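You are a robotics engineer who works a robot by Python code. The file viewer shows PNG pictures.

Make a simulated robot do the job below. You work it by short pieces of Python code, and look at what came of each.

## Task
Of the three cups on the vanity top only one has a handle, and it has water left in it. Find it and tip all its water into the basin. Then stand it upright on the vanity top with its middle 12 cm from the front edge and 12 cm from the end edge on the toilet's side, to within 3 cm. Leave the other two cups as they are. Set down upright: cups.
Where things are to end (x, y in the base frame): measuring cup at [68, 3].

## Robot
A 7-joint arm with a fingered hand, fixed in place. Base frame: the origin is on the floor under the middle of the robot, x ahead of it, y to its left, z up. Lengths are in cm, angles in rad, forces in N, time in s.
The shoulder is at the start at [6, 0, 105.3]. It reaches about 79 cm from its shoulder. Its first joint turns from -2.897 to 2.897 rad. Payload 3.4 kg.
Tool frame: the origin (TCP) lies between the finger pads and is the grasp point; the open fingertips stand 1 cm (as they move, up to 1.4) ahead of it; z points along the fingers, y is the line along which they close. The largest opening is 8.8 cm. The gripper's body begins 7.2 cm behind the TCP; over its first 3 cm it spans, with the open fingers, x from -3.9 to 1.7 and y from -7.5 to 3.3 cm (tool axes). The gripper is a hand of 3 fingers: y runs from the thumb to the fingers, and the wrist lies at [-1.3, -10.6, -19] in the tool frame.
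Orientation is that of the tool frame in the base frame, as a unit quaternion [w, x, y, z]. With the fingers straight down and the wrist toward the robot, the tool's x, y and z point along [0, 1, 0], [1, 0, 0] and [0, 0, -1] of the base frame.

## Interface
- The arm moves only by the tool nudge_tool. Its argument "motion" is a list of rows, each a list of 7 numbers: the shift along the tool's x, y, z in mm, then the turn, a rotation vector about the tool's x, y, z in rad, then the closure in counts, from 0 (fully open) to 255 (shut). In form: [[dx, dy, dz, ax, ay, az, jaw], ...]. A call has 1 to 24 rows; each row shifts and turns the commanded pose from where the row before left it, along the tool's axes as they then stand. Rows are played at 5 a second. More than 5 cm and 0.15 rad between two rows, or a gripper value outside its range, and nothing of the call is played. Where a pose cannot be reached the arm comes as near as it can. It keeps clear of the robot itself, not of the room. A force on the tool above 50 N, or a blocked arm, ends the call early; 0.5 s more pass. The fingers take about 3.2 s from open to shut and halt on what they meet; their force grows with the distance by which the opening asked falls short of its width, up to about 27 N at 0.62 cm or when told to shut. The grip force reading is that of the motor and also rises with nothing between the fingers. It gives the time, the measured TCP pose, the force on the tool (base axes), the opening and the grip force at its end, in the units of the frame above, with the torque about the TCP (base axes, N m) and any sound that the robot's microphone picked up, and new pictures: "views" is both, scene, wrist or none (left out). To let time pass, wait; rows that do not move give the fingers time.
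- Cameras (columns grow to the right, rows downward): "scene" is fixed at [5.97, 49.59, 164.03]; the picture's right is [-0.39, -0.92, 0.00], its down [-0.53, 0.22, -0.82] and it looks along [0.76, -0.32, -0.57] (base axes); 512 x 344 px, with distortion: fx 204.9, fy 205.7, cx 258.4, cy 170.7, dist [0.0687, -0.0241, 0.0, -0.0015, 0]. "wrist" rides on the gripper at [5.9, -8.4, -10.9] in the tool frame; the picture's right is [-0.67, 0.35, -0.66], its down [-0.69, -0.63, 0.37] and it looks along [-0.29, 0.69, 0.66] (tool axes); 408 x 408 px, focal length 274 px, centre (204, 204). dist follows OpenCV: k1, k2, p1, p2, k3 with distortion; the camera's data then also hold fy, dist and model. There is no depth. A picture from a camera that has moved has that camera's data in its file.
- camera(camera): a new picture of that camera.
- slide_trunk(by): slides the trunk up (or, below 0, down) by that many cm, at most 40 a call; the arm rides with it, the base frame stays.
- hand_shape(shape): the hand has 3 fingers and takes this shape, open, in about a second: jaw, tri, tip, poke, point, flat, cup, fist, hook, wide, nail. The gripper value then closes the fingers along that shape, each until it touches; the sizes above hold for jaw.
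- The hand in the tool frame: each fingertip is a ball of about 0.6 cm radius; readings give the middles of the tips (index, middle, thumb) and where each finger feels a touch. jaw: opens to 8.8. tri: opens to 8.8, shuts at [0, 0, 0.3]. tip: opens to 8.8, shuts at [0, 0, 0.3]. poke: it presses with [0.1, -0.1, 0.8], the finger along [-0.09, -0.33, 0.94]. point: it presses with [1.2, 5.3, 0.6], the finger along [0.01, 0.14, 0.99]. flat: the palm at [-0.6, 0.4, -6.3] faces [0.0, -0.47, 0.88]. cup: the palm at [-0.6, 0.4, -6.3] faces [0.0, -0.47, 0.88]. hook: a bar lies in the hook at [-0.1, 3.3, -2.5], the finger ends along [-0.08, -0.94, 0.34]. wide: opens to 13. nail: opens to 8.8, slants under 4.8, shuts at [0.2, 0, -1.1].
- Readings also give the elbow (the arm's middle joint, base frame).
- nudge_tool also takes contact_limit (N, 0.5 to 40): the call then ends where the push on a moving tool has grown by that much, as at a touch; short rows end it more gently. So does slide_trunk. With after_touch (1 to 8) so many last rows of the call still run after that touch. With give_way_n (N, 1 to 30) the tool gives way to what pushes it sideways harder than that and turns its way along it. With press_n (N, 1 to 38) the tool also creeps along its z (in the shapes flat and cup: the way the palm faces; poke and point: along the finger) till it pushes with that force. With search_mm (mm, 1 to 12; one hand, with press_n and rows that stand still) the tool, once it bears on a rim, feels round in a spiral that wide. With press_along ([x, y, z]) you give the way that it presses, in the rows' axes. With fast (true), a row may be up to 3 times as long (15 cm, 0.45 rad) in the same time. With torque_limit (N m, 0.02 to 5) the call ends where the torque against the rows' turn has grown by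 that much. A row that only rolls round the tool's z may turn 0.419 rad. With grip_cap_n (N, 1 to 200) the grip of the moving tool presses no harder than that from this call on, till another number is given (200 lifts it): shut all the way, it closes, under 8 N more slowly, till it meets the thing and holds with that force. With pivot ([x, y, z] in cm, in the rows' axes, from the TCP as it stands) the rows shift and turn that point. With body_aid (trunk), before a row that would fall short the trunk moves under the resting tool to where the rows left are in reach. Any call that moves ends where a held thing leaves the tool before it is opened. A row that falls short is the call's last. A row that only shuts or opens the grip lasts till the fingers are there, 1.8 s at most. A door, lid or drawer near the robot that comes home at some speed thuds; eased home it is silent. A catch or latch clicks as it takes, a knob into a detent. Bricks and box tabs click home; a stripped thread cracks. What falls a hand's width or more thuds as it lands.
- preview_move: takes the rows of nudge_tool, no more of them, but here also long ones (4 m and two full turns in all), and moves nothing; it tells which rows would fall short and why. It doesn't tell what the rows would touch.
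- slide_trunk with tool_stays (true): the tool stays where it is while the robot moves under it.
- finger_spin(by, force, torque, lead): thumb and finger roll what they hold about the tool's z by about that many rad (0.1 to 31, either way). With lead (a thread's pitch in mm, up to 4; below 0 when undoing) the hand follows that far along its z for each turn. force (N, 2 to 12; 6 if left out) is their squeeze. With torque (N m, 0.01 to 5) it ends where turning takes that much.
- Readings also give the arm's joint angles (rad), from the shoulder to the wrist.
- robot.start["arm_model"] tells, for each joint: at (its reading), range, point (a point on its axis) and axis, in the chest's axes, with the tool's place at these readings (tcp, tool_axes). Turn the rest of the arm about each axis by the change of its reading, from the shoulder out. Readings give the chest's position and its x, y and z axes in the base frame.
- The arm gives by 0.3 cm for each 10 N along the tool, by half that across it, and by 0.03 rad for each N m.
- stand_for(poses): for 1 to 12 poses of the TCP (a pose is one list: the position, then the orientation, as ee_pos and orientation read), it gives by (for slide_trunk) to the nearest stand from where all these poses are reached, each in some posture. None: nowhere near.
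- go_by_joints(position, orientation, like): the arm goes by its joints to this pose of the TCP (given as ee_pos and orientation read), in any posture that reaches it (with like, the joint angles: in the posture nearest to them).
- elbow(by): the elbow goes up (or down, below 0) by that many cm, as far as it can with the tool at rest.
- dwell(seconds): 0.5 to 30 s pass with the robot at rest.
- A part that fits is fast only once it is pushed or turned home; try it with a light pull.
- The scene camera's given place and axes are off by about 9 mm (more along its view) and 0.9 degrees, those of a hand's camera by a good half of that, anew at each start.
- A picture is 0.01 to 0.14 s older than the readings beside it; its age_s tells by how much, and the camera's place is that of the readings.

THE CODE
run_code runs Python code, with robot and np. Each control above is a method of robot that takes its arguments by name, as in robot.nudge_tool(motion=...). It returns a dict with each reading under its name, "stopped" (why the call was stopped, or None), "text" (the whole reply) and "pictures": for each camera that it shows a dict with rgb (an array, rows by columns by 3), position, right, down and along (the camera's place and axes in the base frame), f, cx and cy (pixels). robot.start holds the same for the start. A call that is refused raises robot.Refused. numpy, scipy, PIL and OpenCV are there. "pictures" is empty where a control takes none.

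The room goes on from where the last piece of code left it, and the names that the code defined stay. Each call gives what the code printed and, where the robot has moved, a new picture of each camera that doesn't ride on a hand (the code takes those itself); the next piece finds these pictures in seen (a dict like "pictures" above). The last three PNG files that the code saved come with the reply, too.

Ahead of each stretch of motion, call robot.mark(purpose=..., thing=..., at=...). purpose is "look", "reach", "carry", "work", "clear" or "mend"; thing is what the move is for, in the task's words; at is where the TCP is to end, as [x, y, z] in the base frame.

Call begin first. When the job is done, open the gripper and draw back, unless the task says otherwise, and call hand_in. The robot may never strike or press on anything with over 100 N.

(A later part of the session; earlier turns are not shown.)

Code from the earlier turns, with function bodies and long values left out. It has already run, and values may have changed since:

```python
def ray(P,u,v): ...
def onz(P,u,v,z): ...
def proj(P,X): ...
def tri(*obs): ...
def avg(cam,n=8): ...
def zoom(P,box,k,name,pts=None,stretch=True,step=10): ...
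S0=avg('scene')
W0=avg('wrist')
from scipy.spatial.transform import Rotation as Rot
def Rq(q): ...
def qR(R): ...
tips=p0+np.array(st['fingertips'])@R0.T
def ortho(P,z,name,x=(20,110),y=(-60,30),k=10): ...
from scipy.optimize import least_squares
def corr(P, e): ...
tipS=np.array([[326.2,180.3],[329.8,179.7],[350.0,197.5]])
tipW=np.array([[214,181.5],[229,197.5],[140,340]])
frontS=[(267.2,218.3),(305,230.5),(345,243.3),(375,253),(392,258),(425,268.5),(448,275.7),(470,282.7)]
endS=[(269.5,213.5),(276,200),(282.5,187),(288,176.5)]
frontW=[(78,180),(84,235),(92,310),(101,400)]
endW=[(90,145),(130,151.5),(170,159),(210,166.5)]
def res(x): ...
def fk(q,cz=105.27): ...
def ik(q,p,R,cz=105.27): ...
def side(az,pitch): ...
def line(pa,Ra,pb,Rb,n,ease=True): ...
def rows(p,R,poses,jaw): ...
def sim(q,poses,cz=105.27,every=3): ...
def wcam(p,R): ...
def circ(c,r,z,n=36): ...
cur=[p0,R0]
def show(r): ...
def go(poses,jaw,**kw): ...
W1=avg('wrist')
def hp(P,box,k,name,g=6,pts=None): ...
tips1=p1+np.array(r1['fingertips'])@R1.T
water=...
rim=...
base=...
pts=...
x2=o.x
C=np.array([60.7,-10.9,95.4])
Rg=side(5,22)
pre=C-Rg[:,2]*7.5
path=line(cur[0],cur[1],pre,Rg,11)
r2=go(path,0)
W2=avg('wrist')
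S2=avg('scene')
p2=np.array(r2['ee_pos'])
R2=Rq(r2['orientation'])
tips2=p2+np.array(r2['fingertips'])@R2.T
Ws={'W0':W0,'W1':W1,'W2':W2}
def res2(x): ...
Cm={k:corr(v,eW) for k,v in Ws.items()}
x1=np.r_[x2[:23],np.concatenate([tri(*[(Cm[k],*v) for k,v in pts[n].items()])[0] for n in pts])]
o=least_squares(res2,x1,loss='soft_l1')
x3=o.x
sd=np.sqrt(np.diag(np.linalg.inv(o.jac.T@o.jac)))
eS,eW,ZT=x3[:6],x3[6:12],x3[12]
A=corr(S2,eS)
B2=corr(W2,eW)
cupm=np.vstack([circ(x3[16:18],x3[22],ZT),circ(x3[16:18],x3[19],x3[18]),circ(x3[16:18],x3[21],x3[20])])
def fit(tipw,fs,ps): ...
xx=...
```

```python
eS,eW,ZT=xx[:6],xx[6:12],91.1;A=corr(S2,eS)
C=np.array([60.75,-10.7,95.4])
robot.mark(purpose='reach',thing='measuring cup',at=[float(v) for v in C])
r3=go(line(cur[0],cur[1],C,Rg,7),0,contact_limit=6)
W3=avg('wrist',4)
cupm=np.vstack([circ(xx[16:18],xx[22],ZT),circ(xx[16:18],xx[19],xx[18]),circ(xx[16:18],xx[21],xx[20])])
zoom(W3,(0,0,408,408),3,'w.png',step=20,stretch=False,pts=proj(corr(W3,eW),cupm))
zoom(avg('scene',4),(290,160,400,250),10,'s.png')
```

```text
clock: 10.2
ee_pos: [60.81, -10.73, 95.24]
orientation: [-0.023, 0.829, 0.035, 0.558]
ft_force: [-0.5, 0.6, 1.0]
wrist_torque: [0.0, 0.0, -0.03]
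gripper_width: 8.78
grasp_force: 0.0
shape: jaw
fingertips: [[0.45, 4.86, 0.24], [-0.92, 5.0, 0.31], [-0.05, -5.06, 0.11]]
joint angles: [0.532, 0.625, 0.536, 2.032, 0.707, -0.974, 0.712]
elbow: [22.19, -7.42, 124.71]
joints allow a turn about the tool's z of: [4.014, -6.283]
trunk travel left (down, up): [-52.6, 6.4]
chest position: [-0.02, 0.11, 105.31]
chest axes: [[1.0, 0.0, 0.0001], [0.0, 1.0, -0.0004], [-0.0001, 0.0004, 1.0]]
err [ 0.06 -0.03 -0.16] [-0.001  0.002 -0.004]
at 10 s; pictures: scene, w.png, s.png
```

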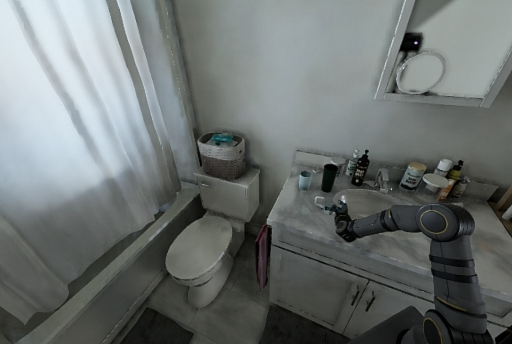

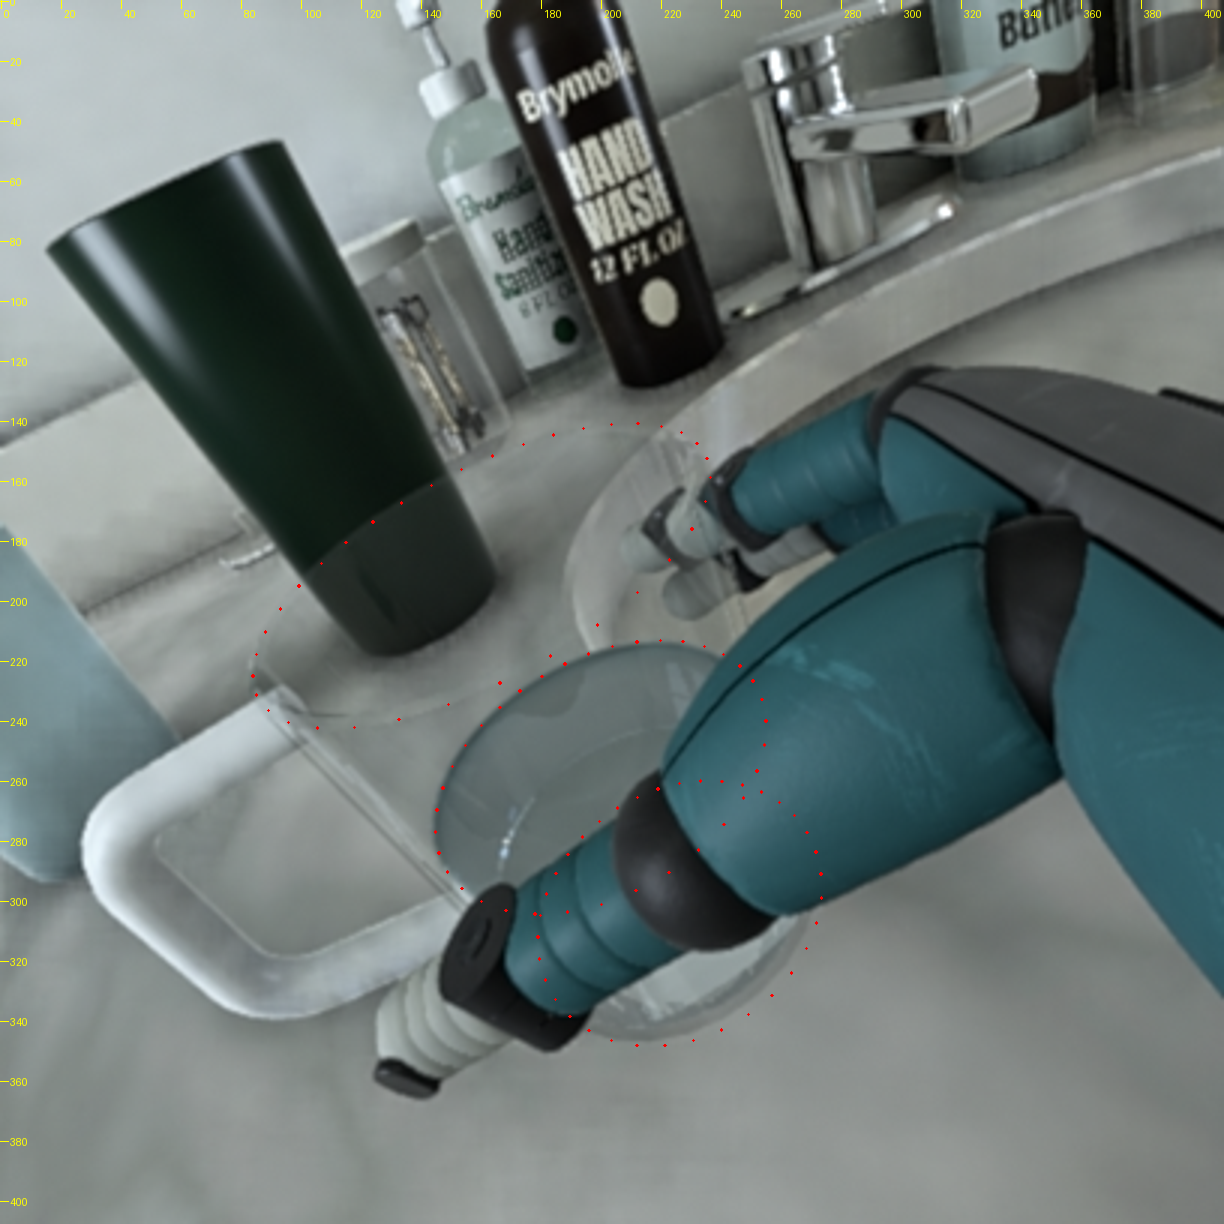

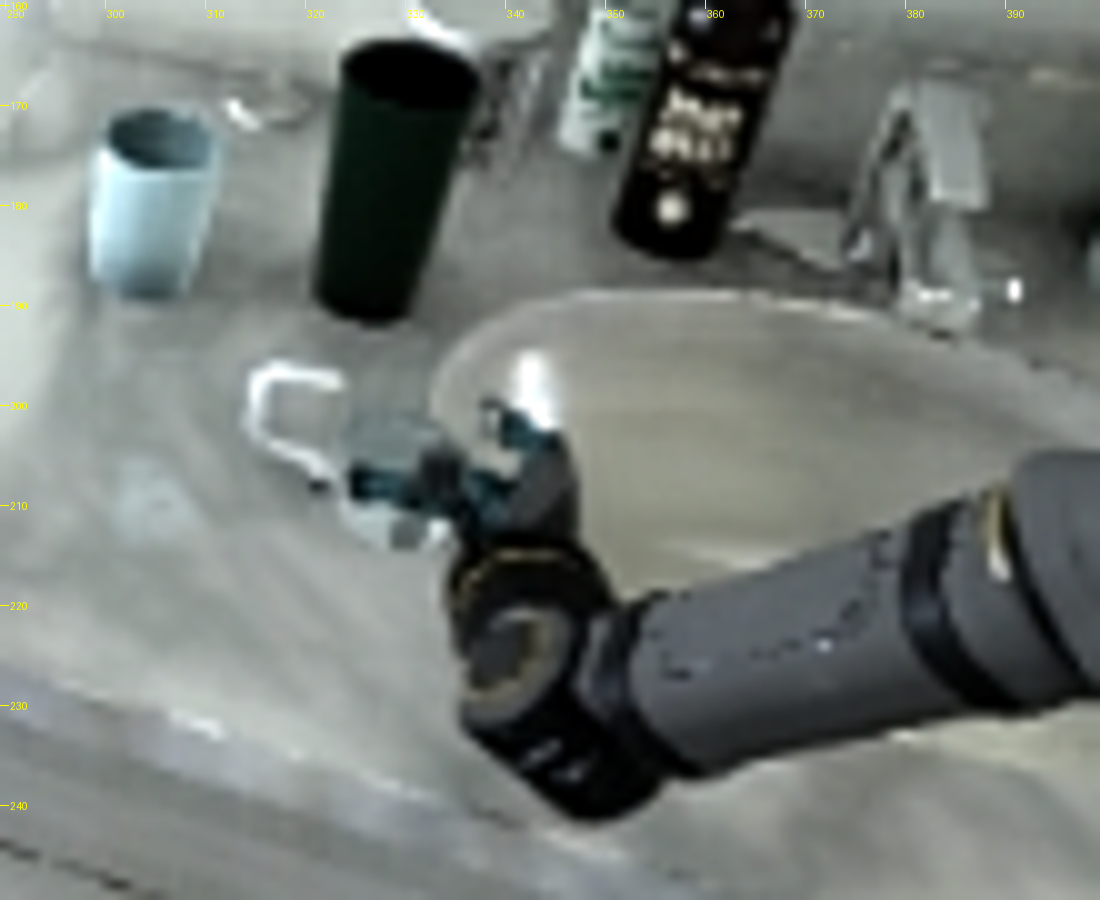

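```python
robot.mark(purpose='reach',thing='measuring cup',at=[float(v) for v in C])
r4=go([tuple(cur)]*3,255,grip_cap_n=15)
W4=avg('wrist',4)
zoom(W4,(0,0,408,408),3,'w.png',step=20,stretch=False,pts=proj(corr(W4,eW),cupm))
```

```text
clock: 12.7
ee_pos: [60.84, -10.74, 95.24]
orientation: [-0.023, 0.829, 0.035, 0.558]
ft_force: [-0.7, 0.4, -0.1]
mean force: [0.03, 0.02, -0.16]
wrist_torque: [-0.04, 0.01, 0.01]
gripper_width: 6.23
grasp_force: 14.6
shape: jaw
fingertips: [[0.54, 3.81, 0.55], [-0.85, 3.67, 0.33], [0.03, -3.5, 0.31]]
touch: [[0.69, 3.29, -1.18], [-0.89, 3.24, 0.26], [-0.04, -3.19, 0.18]]
joint angles: [0.532, 0.625, 0.536, 2.03, 0.707, -0.974, 0.712]
elbow: [22.19, -7.42, 124.71]
joints allow a turn about the tool's z of: [4.014, -6.283]
trunk travel left (down, up): [-52.6, 6.4]
chest position: [-0.01, 0.1, 105.31]
chest axes: [[1.0, 0.0, 0.0], [0.0, 1.0, -0.0003], [0.0, 0.0003, 1.0]]
err [ 0.09 -0.04 -0.16] [-0.001  0.002 -0.004]
at 13 s; pictures: scene, w.png
```

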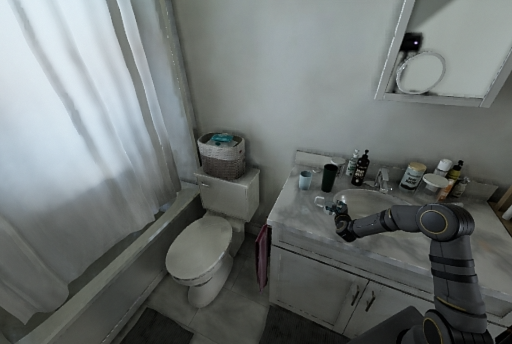

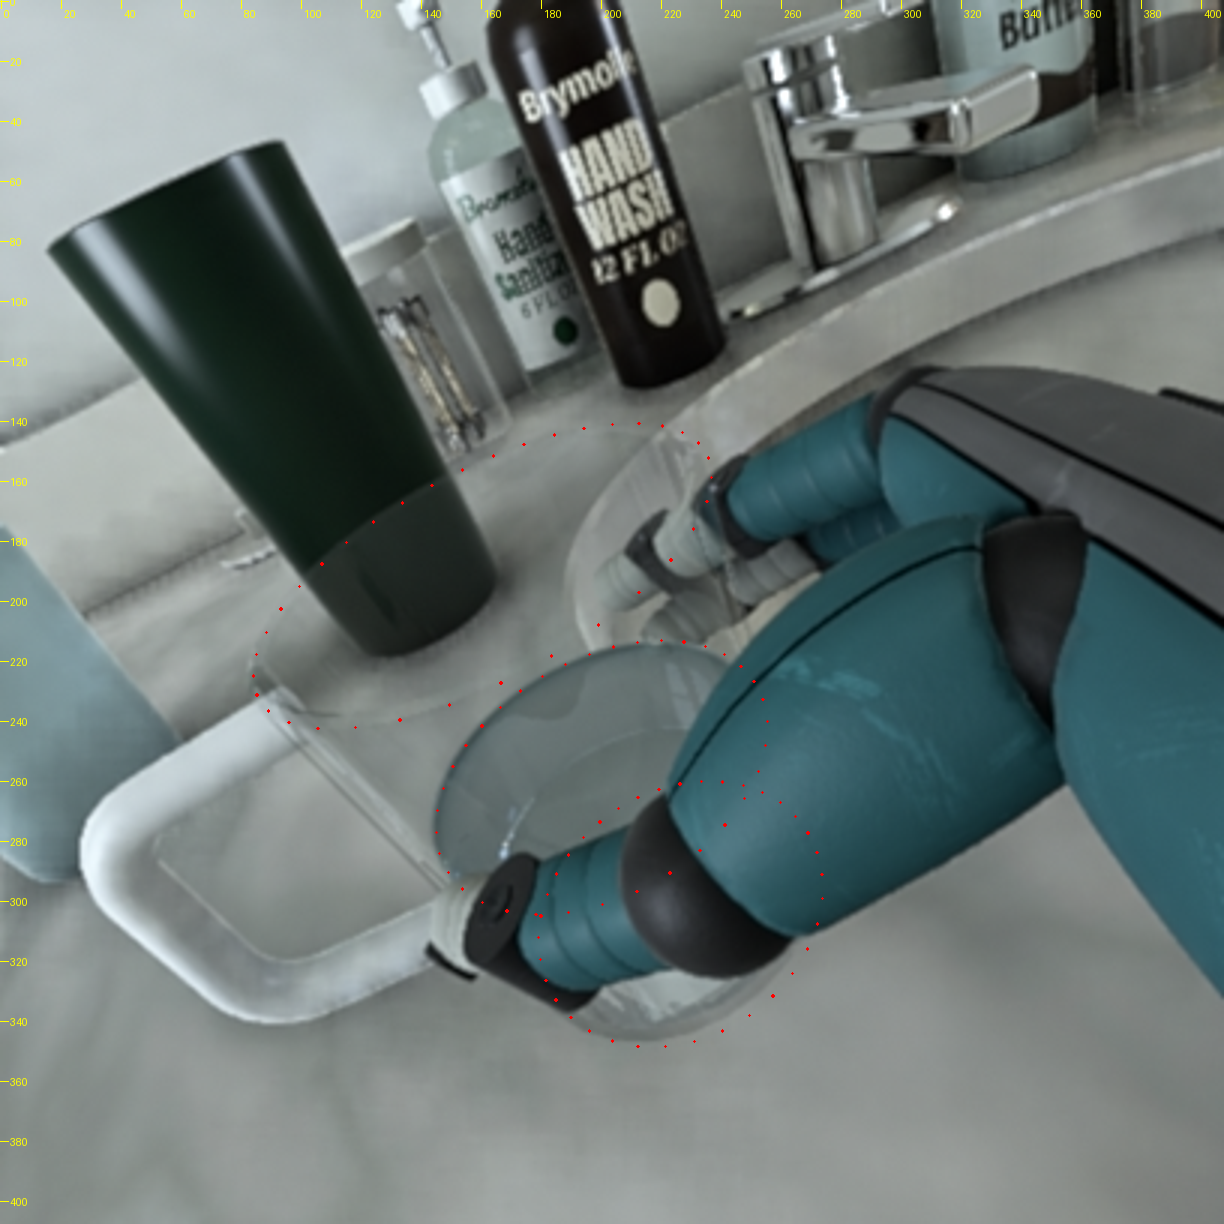

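```python
from scipy.interpolate import CubicSpline
def bez(P,s):
    P=[np.array(p,float) for p in P]
    while len(P)>1:P=[a*(1-s)+b*s for a,b in zip(P[:-1],P[1:])]
    return P[0]
sm=lambda s:3*s*s-2*s**3
axp=np.array([np.cos(np.radians(5)),np.sin(np.radians(5)),0]);lipv=3.45*Rg[:,1]+[0,0,4.0]
def pourpose(th):
    M=Rot.from_rotvec(axp*np.radians(th)).as_matrix()
    lip=np.array([51,-27.5,np.interp(th,[0,25,60,90,130],[105,102.5,98.5,97,97])])
    return lip-M@lipv,M@Rg
e=pourpose(25);N=18
carry=[]
for i in range(1,N+1):
    s=.25*i/N+.75*sm(i/N)
    carry.append((bez([C,C+[0,0,7],C+[-2,-3,7.5],e[0]],s),pourpose(25*sm(np.clip((s-.5)/.5,0,1)))[1]))
ths=[31,38,44,49,53,57,60,63,66,69,72,75,78,81,84,88,92,97,102,108,114,119,122]
pour=[pourpose(t) for t in ths]
q=sim(r4['joint angles'],carry);q=sim(q,pour)
print(robot.preview_move(motion=rows(cur[0],cur[1],carry[1::2]+pour[1::2]+pour[-1:],255))['text'])
print(np.array(rows(cur[0],cur[1],carry,255)).round(2))
hb=np.array([[x,y,z] for x in(-2.4,2) for y in(-5.7,6.2) for z in(-10.9,.9)]+[[8,-9,-11]])
for t in(25,60,90,122):
    p,R=pourpose(t);H=p+hb@R.T;print(t,p.round(1),H[:,2].min().round(1),np.linalg.norm(H-[57.5,-41,97.5],axis=1).min().round(1))
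```

```text
2 [ 0.55  0.56  0.55  2.04  0.74 -0.93  0.69] 0.0 el [ 21.  -7. 126.] wr [ 42.  -2. 103.]
5 [ 0.58  0.46  0.56  2.07  0.79 -0.86  0.66] 0.0 el [ 19.  -6. 127.] wr [ 41.  -2. 106.]
8 [ 0.64  0.37  0.56  2.12  0.76 -0.78  0.69] 0.0 el [ 17.  -6. 129.] wr [ 40.  -4. 107.]
11 [ 0.8   0.25  0.56  2.18  0.65 -0.53  0.89] 0.0 el [ 14.  -5. 130.] wr [ 37.  -9. 109.]
14 [ 1.11  0.2   0.67  2.21  0.22 -0.28  1.36] 0.0 el [ 11.  -6. 130.] wr [ 34. -14. 111.]
17 [ 1.38  0.23  0.84  2.23 -0.1  -0.25  1.61] 0.0 el [ 10.  -7. 130.] wr [ 32. -17. 110.]
2 [ 1.76  0.46  1.22  2.14 -0.32  0.03  1.87] 0.0 el [  7. -13. 128.] wr [ 32. -20. 111.]
5 [ 1.82  0.65  1.3   2.05 -0.29  0.22  1.87] 0.0 el [  5. -17. 125.] wr [ 32. -23. 112.]
8 [ 1.83  0.76  1.32  1.98 -0.25  0.35  1.87] 0.0 el [  4. -19. 124.] wr [ 33. -25. 112.]
11 [ 1.83  0.86  1.34  1.9  -0.2   0.48  1.88] 0.0 el [  4. -20. 122.] wr [ 33. -27. 112.]
14 [ 1.81  0.94  1.33  1.82 -0.15  0.6   1.89] 0.0 el [  4. -22. 120.] wr [ 33. -30. 111.]
17 [ 1.78  1.04  1.32  1.7  -0.06  0.76  1.94] 0.0 el [  4. -23. 118.] wr [ 33. -33. 111.]
20 [1.73 1.16 1.3  1.53 0.05 0.96 2.02] 0.0 el [  5. -24. 115.] wr [ 34. -37. 109.]
22 [1.7  1.22 1.29 1.46 0.1  1.04 2.07] 0.0 el [  6. -25. 113.] wr [ 34. -38. 108.]
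every row is in reach
fingertips at the last pose, as now bent (base frame): [[51.4, -24.1, 98.6], [50.6, -23.2, 99.5], [51.4, -27.7, 105.0]]
[[  3.92   0.04  -1.61   0.     0.     0.   255.  ]
 [  5.91   0.21  -2.57   0.     0.     0.   255.  ]
 [  7.17   0.58  -3.41   0.     0.     0.   255.  ]
 [  7.65   1.17  -4.17   0.     0.     0.   255.  ]
 [  7.39   2.01  -4.87   0.     0.     0.   255.  ]
 [  6.47   3.08  -5.57   0.     0.     0.   255.  ]
 [  5.     4.34  -6.3    0.     0.     0.   255.  ]
 [  3.15   5.75  -7.08   0.     0.     0.   255.  ]
 [  1.07   7.22  -7.89   0.     0.     0.   255.  ]
 [ -1.05   8.66  -8.7    0.01   0.     0.03 255.  ]
 [ -2.8    9.92  -9.56   0.03  -0.     0.06 255.  ]
 [ -3.8   10.96 -10.44   0.03   0.     0.08 255.  ]
 [ -4.1   11.67 -11.17   0.03   0.     0.08 255.  ]
 [ -3.87  11.85 -11.52   0.03   0.     0.07 255.  ]
 [ -3.37  11.34 -11.22   0.02  -0.     0.05 255.  ]
 [ -2.77  10.07 -10.12   0.01   0.     0.03 255.  ]
 [ -2.12   8.02  -8.13   0.     0.     0.01 255.  ]
 [ -1.37   5.21  -5.3    0.     0.     0.   255.  ]]
25 [ 50.6 -22.7 100.3] 95.4 13.2
60 [ 50.5 -22.3  99.5] 92.8 15.5
90 [ 50.7 -23.5 100.4] 94.2 17.2
122 [ 50.9 -25.9 102. ] 93.6 13.9
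at 13 s; pictures: scene
```

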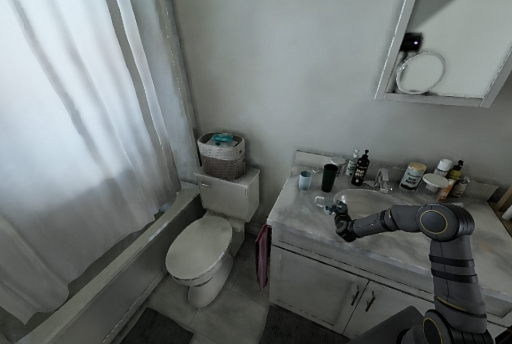

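```python
robot.mark(purpose='carry',thing='measuring cup',at=[float(v) for v in carry[-1][0]])
r5=go(carry,255)
W5=avg('wrist',4);S5=avg('scene',4)
p4=np.array(r4['ee_pos']);R4=Rq(r4['orientation']);cupt=(cupm-p4)@R4
def cupnow(r):return np.array(r['ee_pos'])+cupt@Rq(r['orientation']).T
zoom(W5,(0,0,408,408),3,'w.png',step=20,stretch=False,pts=proj(corr(W5,eW),cupnow(r5)))
zoom(S5,(290,150,450,270),7,'s.png',pts=proj(A,cupnow(r5)[72:]))
print(robot.preview_move(motion=rows(cur[0],cur[1],pour,255))['text'])
```

```text
clock: 16.8
ee_pos: [50.59, -22.61, 100.27]
orientation: [-0.202, 0.814, -0.087, 0.538]
ft_force: [-0.4, -0.5, -1.3]
wrist_torque: [-0.02, 0.02, 0.0]
gripper_width: 6.44
grasp_force: 14.8
shape: jaw
fingertips: [[0.43, 3.9, 0.49], [-0.85, 3.67, 0.33], [0.03, -3.5, 0.31]]
touch: [[0.62, 3.28, -1.15], [-0.89, 3.33, 0.44], [-0.06, -3.17, 0.22]]
joint angles: [1.34, 0.223, 0.796, 2.234, -0.087, -0.255, 1.609]
elbow: [10.15, -7.47, 130.13]
joints allow a turn about the tool's z of: [2.967, -5.76]
trunk travel left (down, up): [-52.6, 6.4]
chest position: [-0.04, 0.08, 105.31]
chest axes: [[1.0, 0.0, 0.0004], [0.0, 1.0, -0.0001], [-0.0004, 0.0001, 1.0]]
err [ 0.01  0.09 -0.06] [-0.     0.    -0.004]
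every row is in reach
fingertips at the last pose, as now bent (base frame): [[51.3, -24.0, 98.6], [50.6, -23.2, 99.5], [51.3, -27.6, 105.0]]
at 17 s; pictures: scene, w.png, s.png
```

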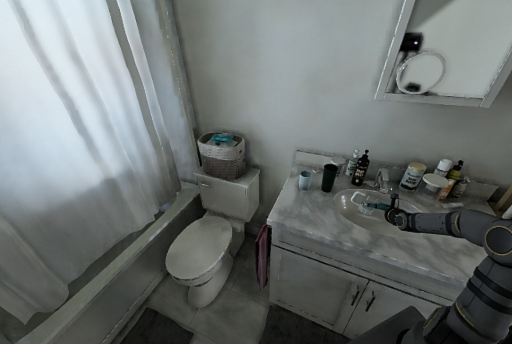

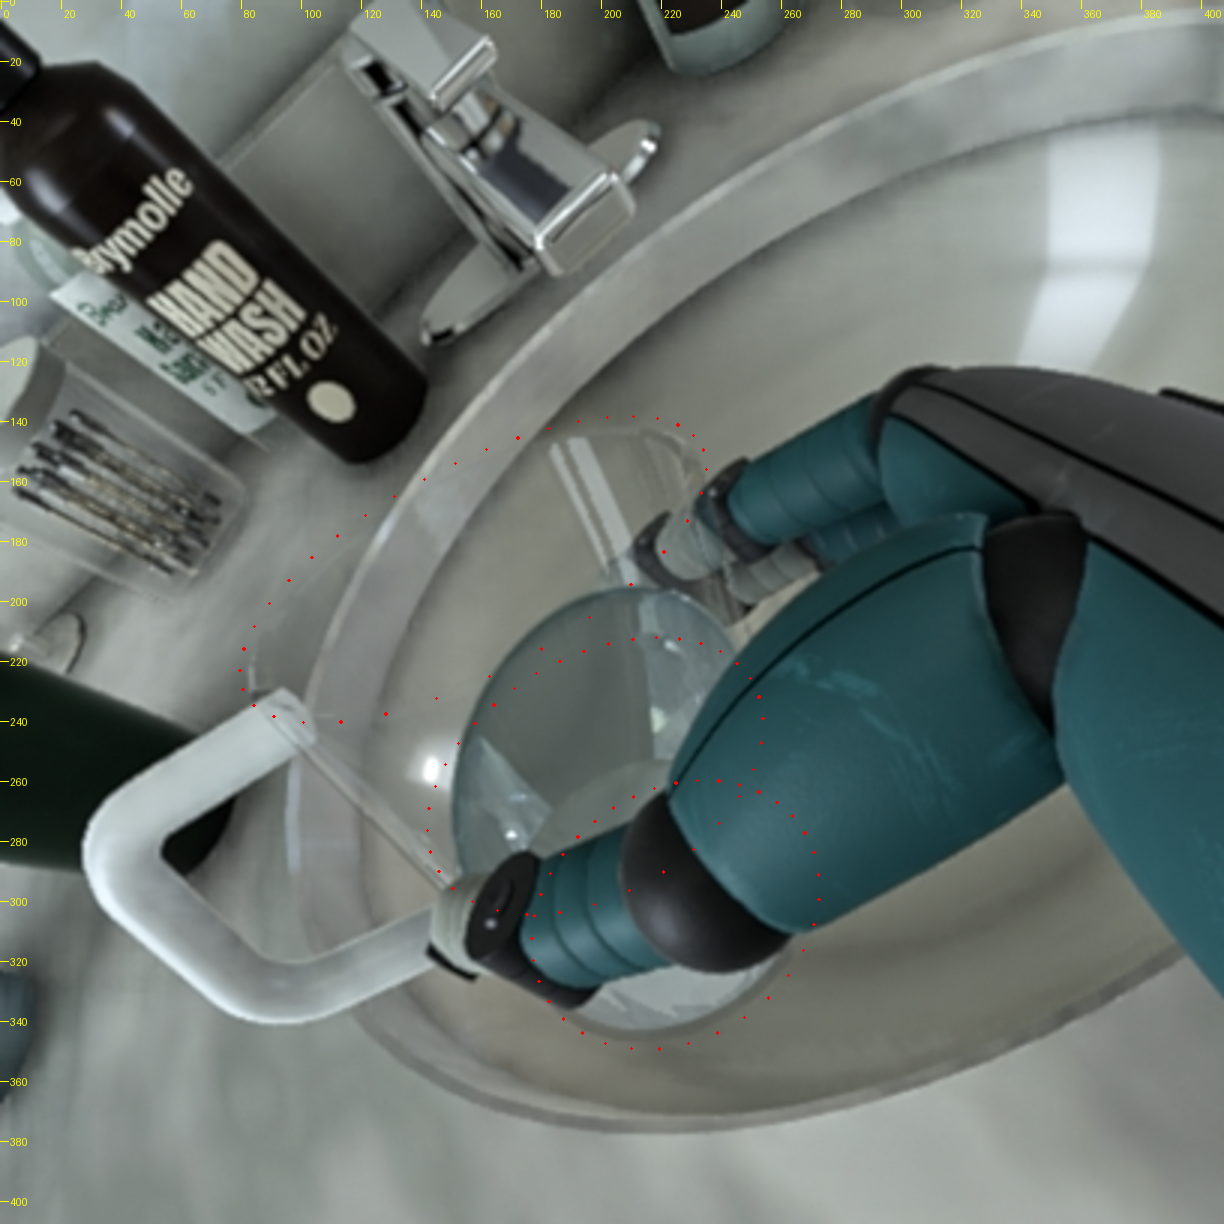

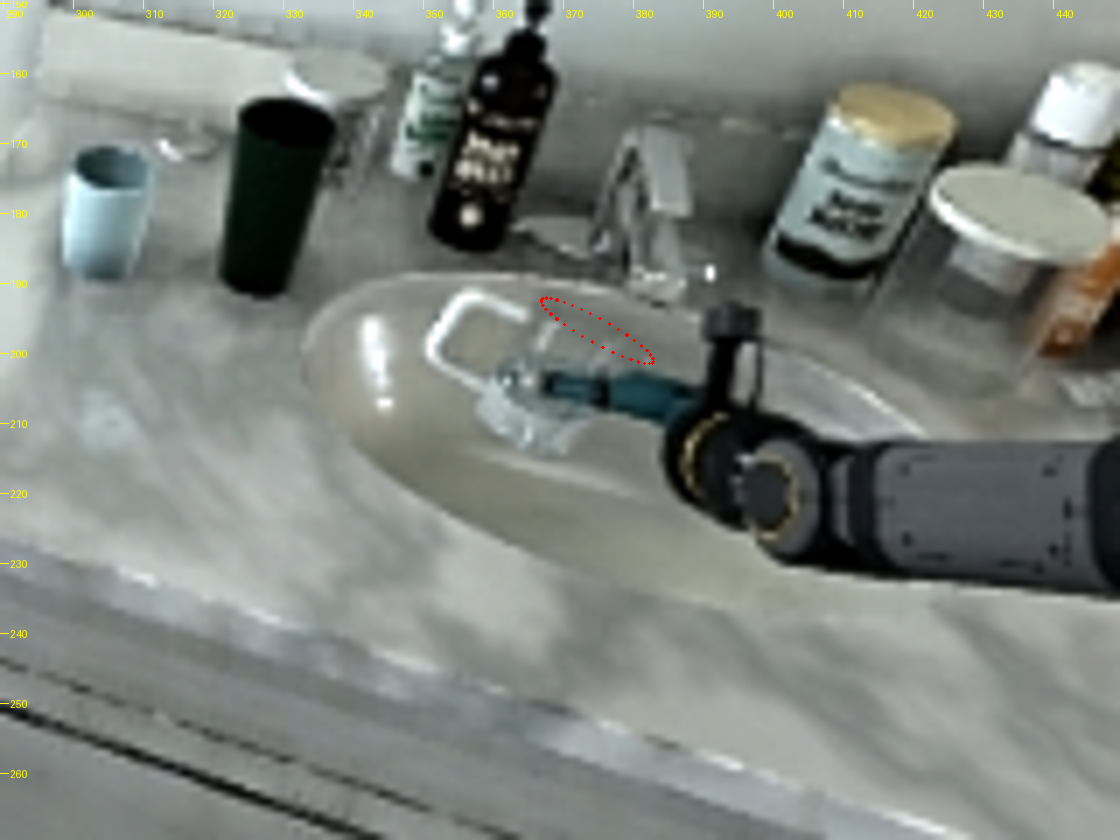

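```python
robot.mark(purpose='work',thing='water in the measuring cup, into the basin',at=[float(v) for v in pour[-1][0]])
r6=go(pour,255)
r6=robot.dwell(seconds=1.5);print(r6['text'])
W6=avg('wrist',4);S6=avg('scene',4)
zoom(W6,(0,0,408,408),3,'w.png',step=20,stretch=False)
zoom(S6,(290,150,450,270),7,'s.png',pts=proj(A,cupnow(r6)[72:]))
```

```text
clock: 22.1
ee_pos: [50.86, -26.01, 101.99]
orientation: [0.736, -0.422, 0.472, -0.24]
ft_force: [-0.3, -1.3, -0.2]
wrist_torque: [-0.01, 0.02, 0.02]
gripper_width: 6.36
grasp_force: 15.0
shape: jaw
fingertips: [[0.43, 3.9, 0.49], [-0.9, 3.64, 0.32], [0.03, -3.5, 0.31]]
touch: [[0.54, 3.44, -1.19], [-0.9, 3.28, 0.39], [0.05, -3.16, 0.17]]
joint angles: [1.684, 1.159, 1.227, 1.457, 0.195, 1.049, 2.018]
elbow: [6.49, -24.49, 114.92]
joints allow a turn about the tool's z of: [1.396, -6.283]
trunk travel left (down, up): [-52.6, 6.4]
chest position: [-0.11, -0.06, 105.29]
chest axes: [[1.0, 0.0, 0.0004], [0.0, 1.0, 0.0003], [-0.0004, -0.0003, 1.0]]
err [-0.   -0.07 -0.06] [ 0.001  0.    -0.003]
clock: 23.9
ee_pos: [50.84, -25.97, 102.03]
orientation: [0.736, -0.422, 0.471, -0.241]
ft_force: [1.2, 0.2, -0.9]
mean force: [-0.05, -0.02, -0.75]
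wrist_torque: [-0.02, 0.01, 0.01]
gripper_width: 6.36
grasp_force: 14.5
shape: jaw
fingertips: [[0.43, 3.9, 0.49], [-0.9, 3.64, 0.32], [0.03, -3.5, 0.31]]
touch: [[0.63, 3.37, -1.29], [-0.95, 3.22, 0.4], [-0.04, -3.09, 0.19]]
joint angles: [1.686, 1.161, 1.227, 1.461, 0.197, 1.047, 2.014]
elbow: [6.6, -24.72, 114.52]
trunk travel left (down, up): [-52.6, 6.4]
chest position: [-0.11, -0.06, 105.29]
chest axes: [[1.0, 0.0, 0.0005], [0.0, 1.0, 0.0004], [-0.0005, -0.0004, 1.0]]
at 24 s; pictures: scene, w.png, s.png
```

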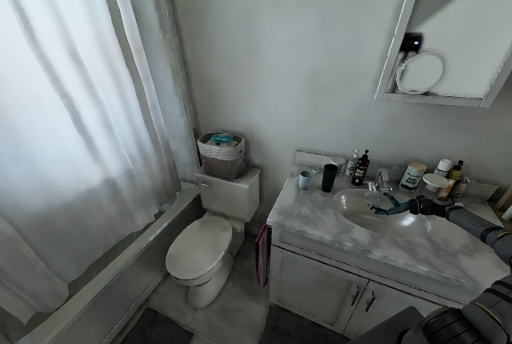

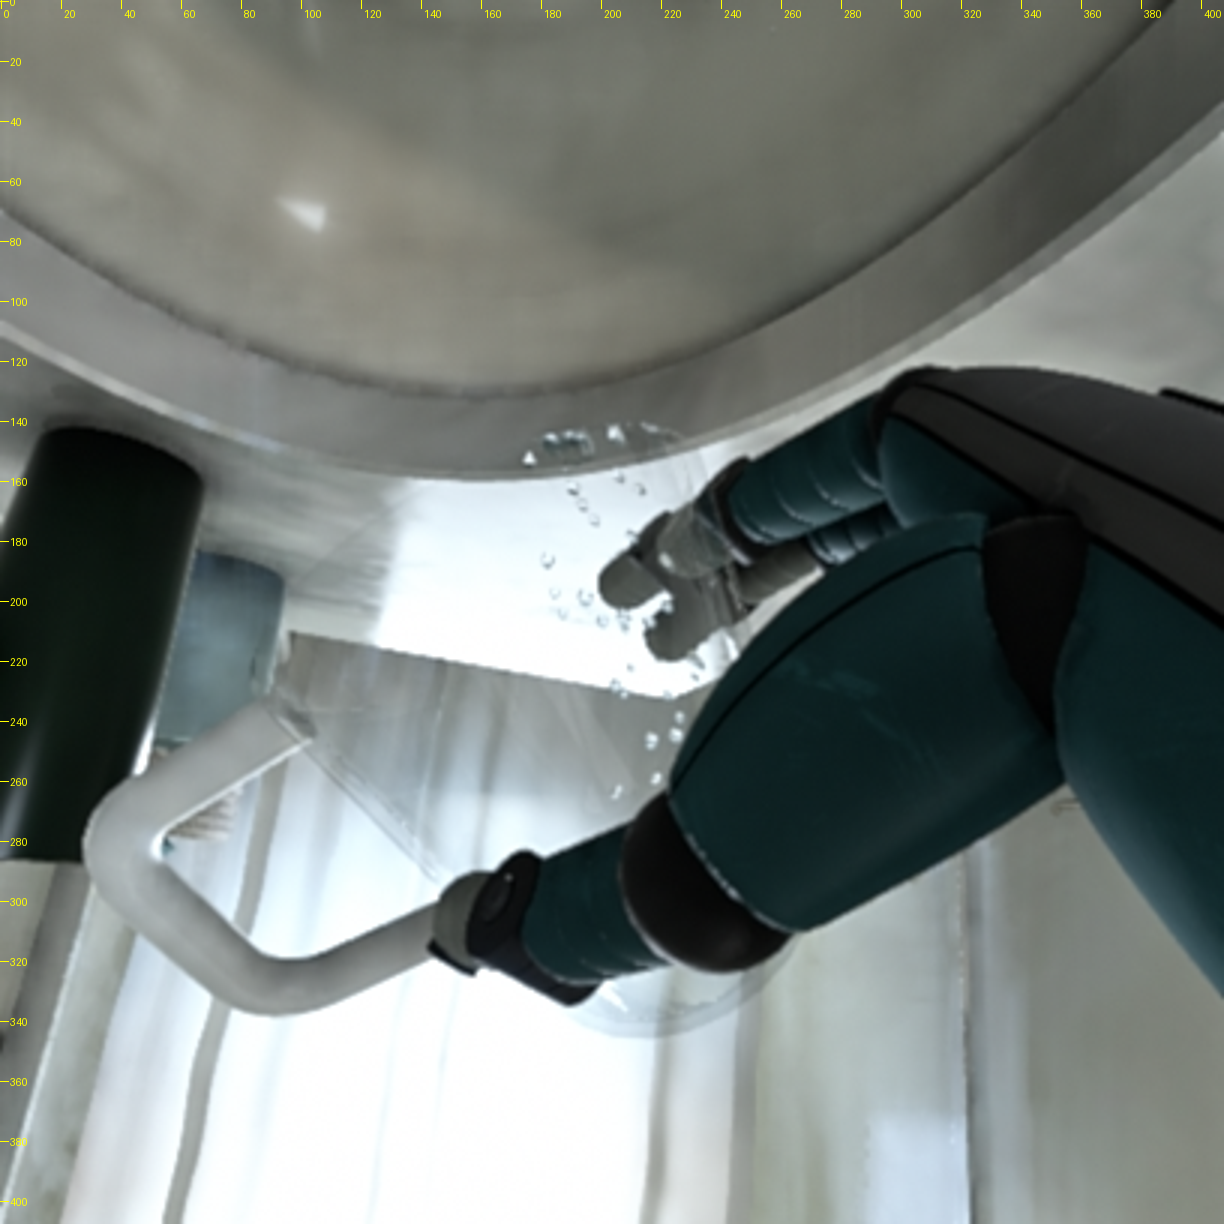

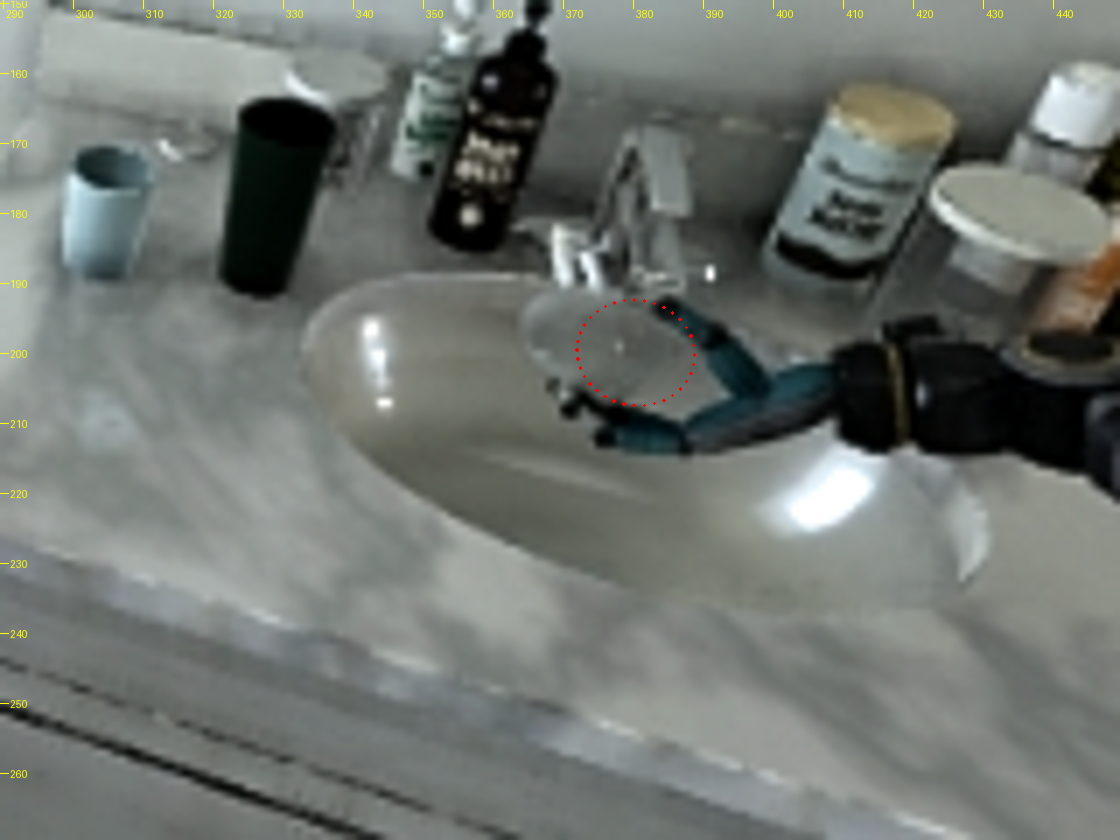

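```python
r7=robot.dwell(seconds=1.5);print(r7['mean force'])
W7=avg('wrist',4)
zoom(W6,(150,110,270,280),6,'w.png');zoom(W7,(150,110,270,280),6,'w2.png')
```

```text
[-0.22, 0.03, -0.85]
at 25 s; pictures: scene, w.png, w2.png
```

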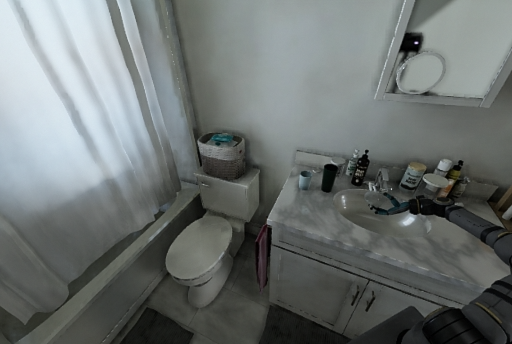

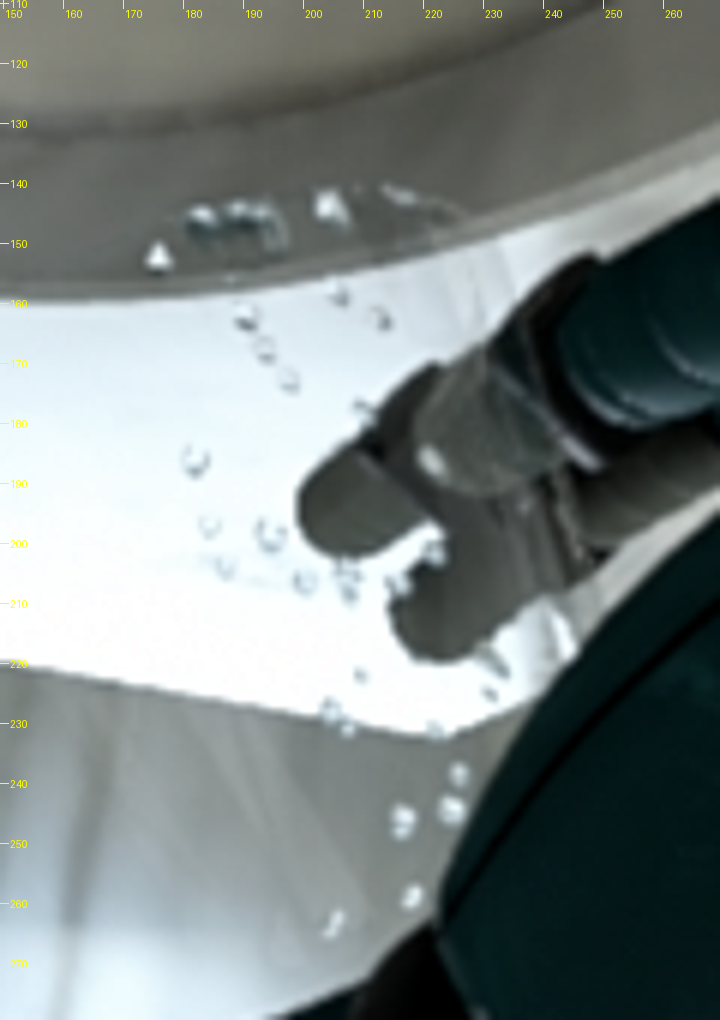

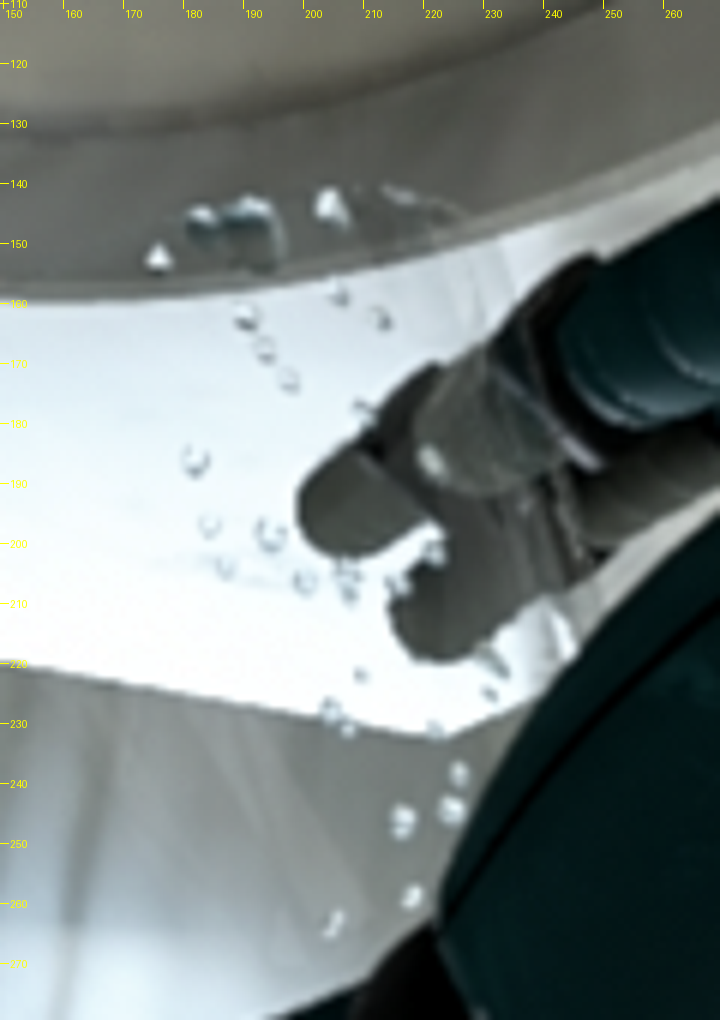

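```python
G=np.array([68.0,2.85,95.4]);Rp=side(15,22);N=24
back=[];ps=cur[0].copy()
for i in range(1,N+1):
    u=min(i/19,1);th=122*(1-(.55*u+.45*sm(u)))
    v=np.clip((i-5)/(N-5),0,1);s=.15*v+.85*sm(v)
    p=bez([ps,ps+[2,9,0],G+[-3,-5,7],G+[0,0,6],G+[0,0,1.0]],s)
    back.append((p,Rot.from_rotvec([0,0,np.radians(10*s)]).as_matrix()@pourpose(th)[1]))
rw=np.array(rows(cur[0],cur[1],back,255));print(np.linalg.norm(rw[:,:3],axis=1).round(0),np.linalg.norm(rw[:,3:6],axis=1).round(3))
print([round(float(min((p+cupt@R.T)[:,2].min(),(p+hb@R.T)[:,2].min())),1) for p,R in back])
sim(r7['joint angles'],back)
pv=robot.preview_move(motion=rw.tolist());print(pv['text'])
if 'every row is in reach' in pv['text'] and np.linalg.norm(rw[:,3:6],axis=1).max()<.15:
    robot.mark(purpose='carry',thing='measuring cup',at=[float(v) for v in G])
    r8=go(back,255)
    W8=avg('wrist',4);S8=avg('scene',4)
    zoom(W8,(0,0,408,408),3,'w.png',step=20,stretch=False,pts=proj(corr(W8,eW),cupnow(r8)))
    zoom(S8,(260,150,440,270),7,'s.png')
```

```text
[ 0.  0.  0.  0.  0.  6. 11. 16. 22. 27. 31. 34. 35. 34. 31. 27. 22. 17. 13. 10.  8.  7.  5.  3.] [0.069 0.084 0.096 0.107 0.116 0.124 0.13  0.134 0.137 0.138 0.137 0.134 0.13  0.124 0.117 0.108 0.097 0.084 0.07  0.01  0.008 0.007 0.005 0.003]
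[93.8, 94.0, 94.3, 94.8, 95.4, 95.8, 95.5, 95.4, 95.4, 95.5, 95.7, 96.0, 96.3, 96.7, 96.7, 96.5, 96.1, 95.7, 95.2, 94.5, 93.7, 93.1, 92.5, 92.3]
2 [1.71 1.06 1.24 1.53 0.11 0.94 1.92] 0.0 el [  6. -23. 117.] wr [ 34. -36. 110.]
5 [ 1.76  0.92  1.27  1.68 -0.    0.73  1.82] 0.0 el [  5. -21. 120.] wr [ 34. -33. 113.]
8 [ 1.74  0.66  1.3   1.93 -0.11  0.37  1.82] 0.0 el [  6. -17. 125.] wr [ 35. -24. 114.]
11 [ 0.96  0.24  0.67  2.05 -0.18  0.01  2.04] 0.0 el [ 13.  -6. 130.] wr [ 39. -11. 113.]
14 [-0.8   0.53 -0.94  1.94  0.34 -0.12  1.82] 0.0 el [ 18.   9. 127.] wr [ 44.  -0. 111.]
17 [-1.05  0.99 -1.18  1.78  0.55 -0.11  1.85] 0.0 el [ 20.  18. 118.] wr [ 47.   7. 107.]
20 [-1.06  1.15 -1.2   1.72  0.61 -0.12  1.88] 0.0 el [ 21.  20. 115.] wr [ 48.   8. 104.]
23 [-1.04  1.17 -1.16  1.71  0.61 -0.15  1.89] 0.0 el [ 21.  20. 114.] wr [ 48.   8. 102.]
every row is in reach
fingertips at the last pose, as now bent (base frame): [[69.7, -0.8, 96.5], [69.0, -0.7, 95.4], [67.4, 6.3, 96.2]]
clock: 31.3
ee_pos: [67.9, 2.92, 96.34]
orientation: [-0.072, 0.822, 0.107, 0.555]
ft_force: [-0.3, 0.7, -0.9]
wrist_torque: [0.04, 0.03, 0.01]
gripper_width: 6.36
grasp_force: 14.6
shape: jaw
fingertips: [[0.43, 3.9, 0.49], [-1.05, 3.72, 0.34], [0.03, -3.5, 0.31]]
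touch: [[0.61, 3.37, -1.22], [-0.87, 3.26, 0.27], [0.03, -3.08, 0.19]]
joint angles: [-1.049, 1.187, -1.176, 1.714, 0.574, -0.141, 1.941]
elbow: [20.92, 19.99, 113.76]
joints allow a turn about the tool's z of: [5.934, -5.76]
trunk travel left (down, up): [-52.6, 6.4]
chest position: [-0.0, 0.09, 105.19]
chest axes: [[1.0, 0.0, 0.0], [0.0, 1.0, -0.001], [0.0, 0.001, 1.0]]
err [-0.1   0.07 -0.06] [-0.    -0.001 -0.003]
at 31 s; pictures: scene, w.png, s.png
```

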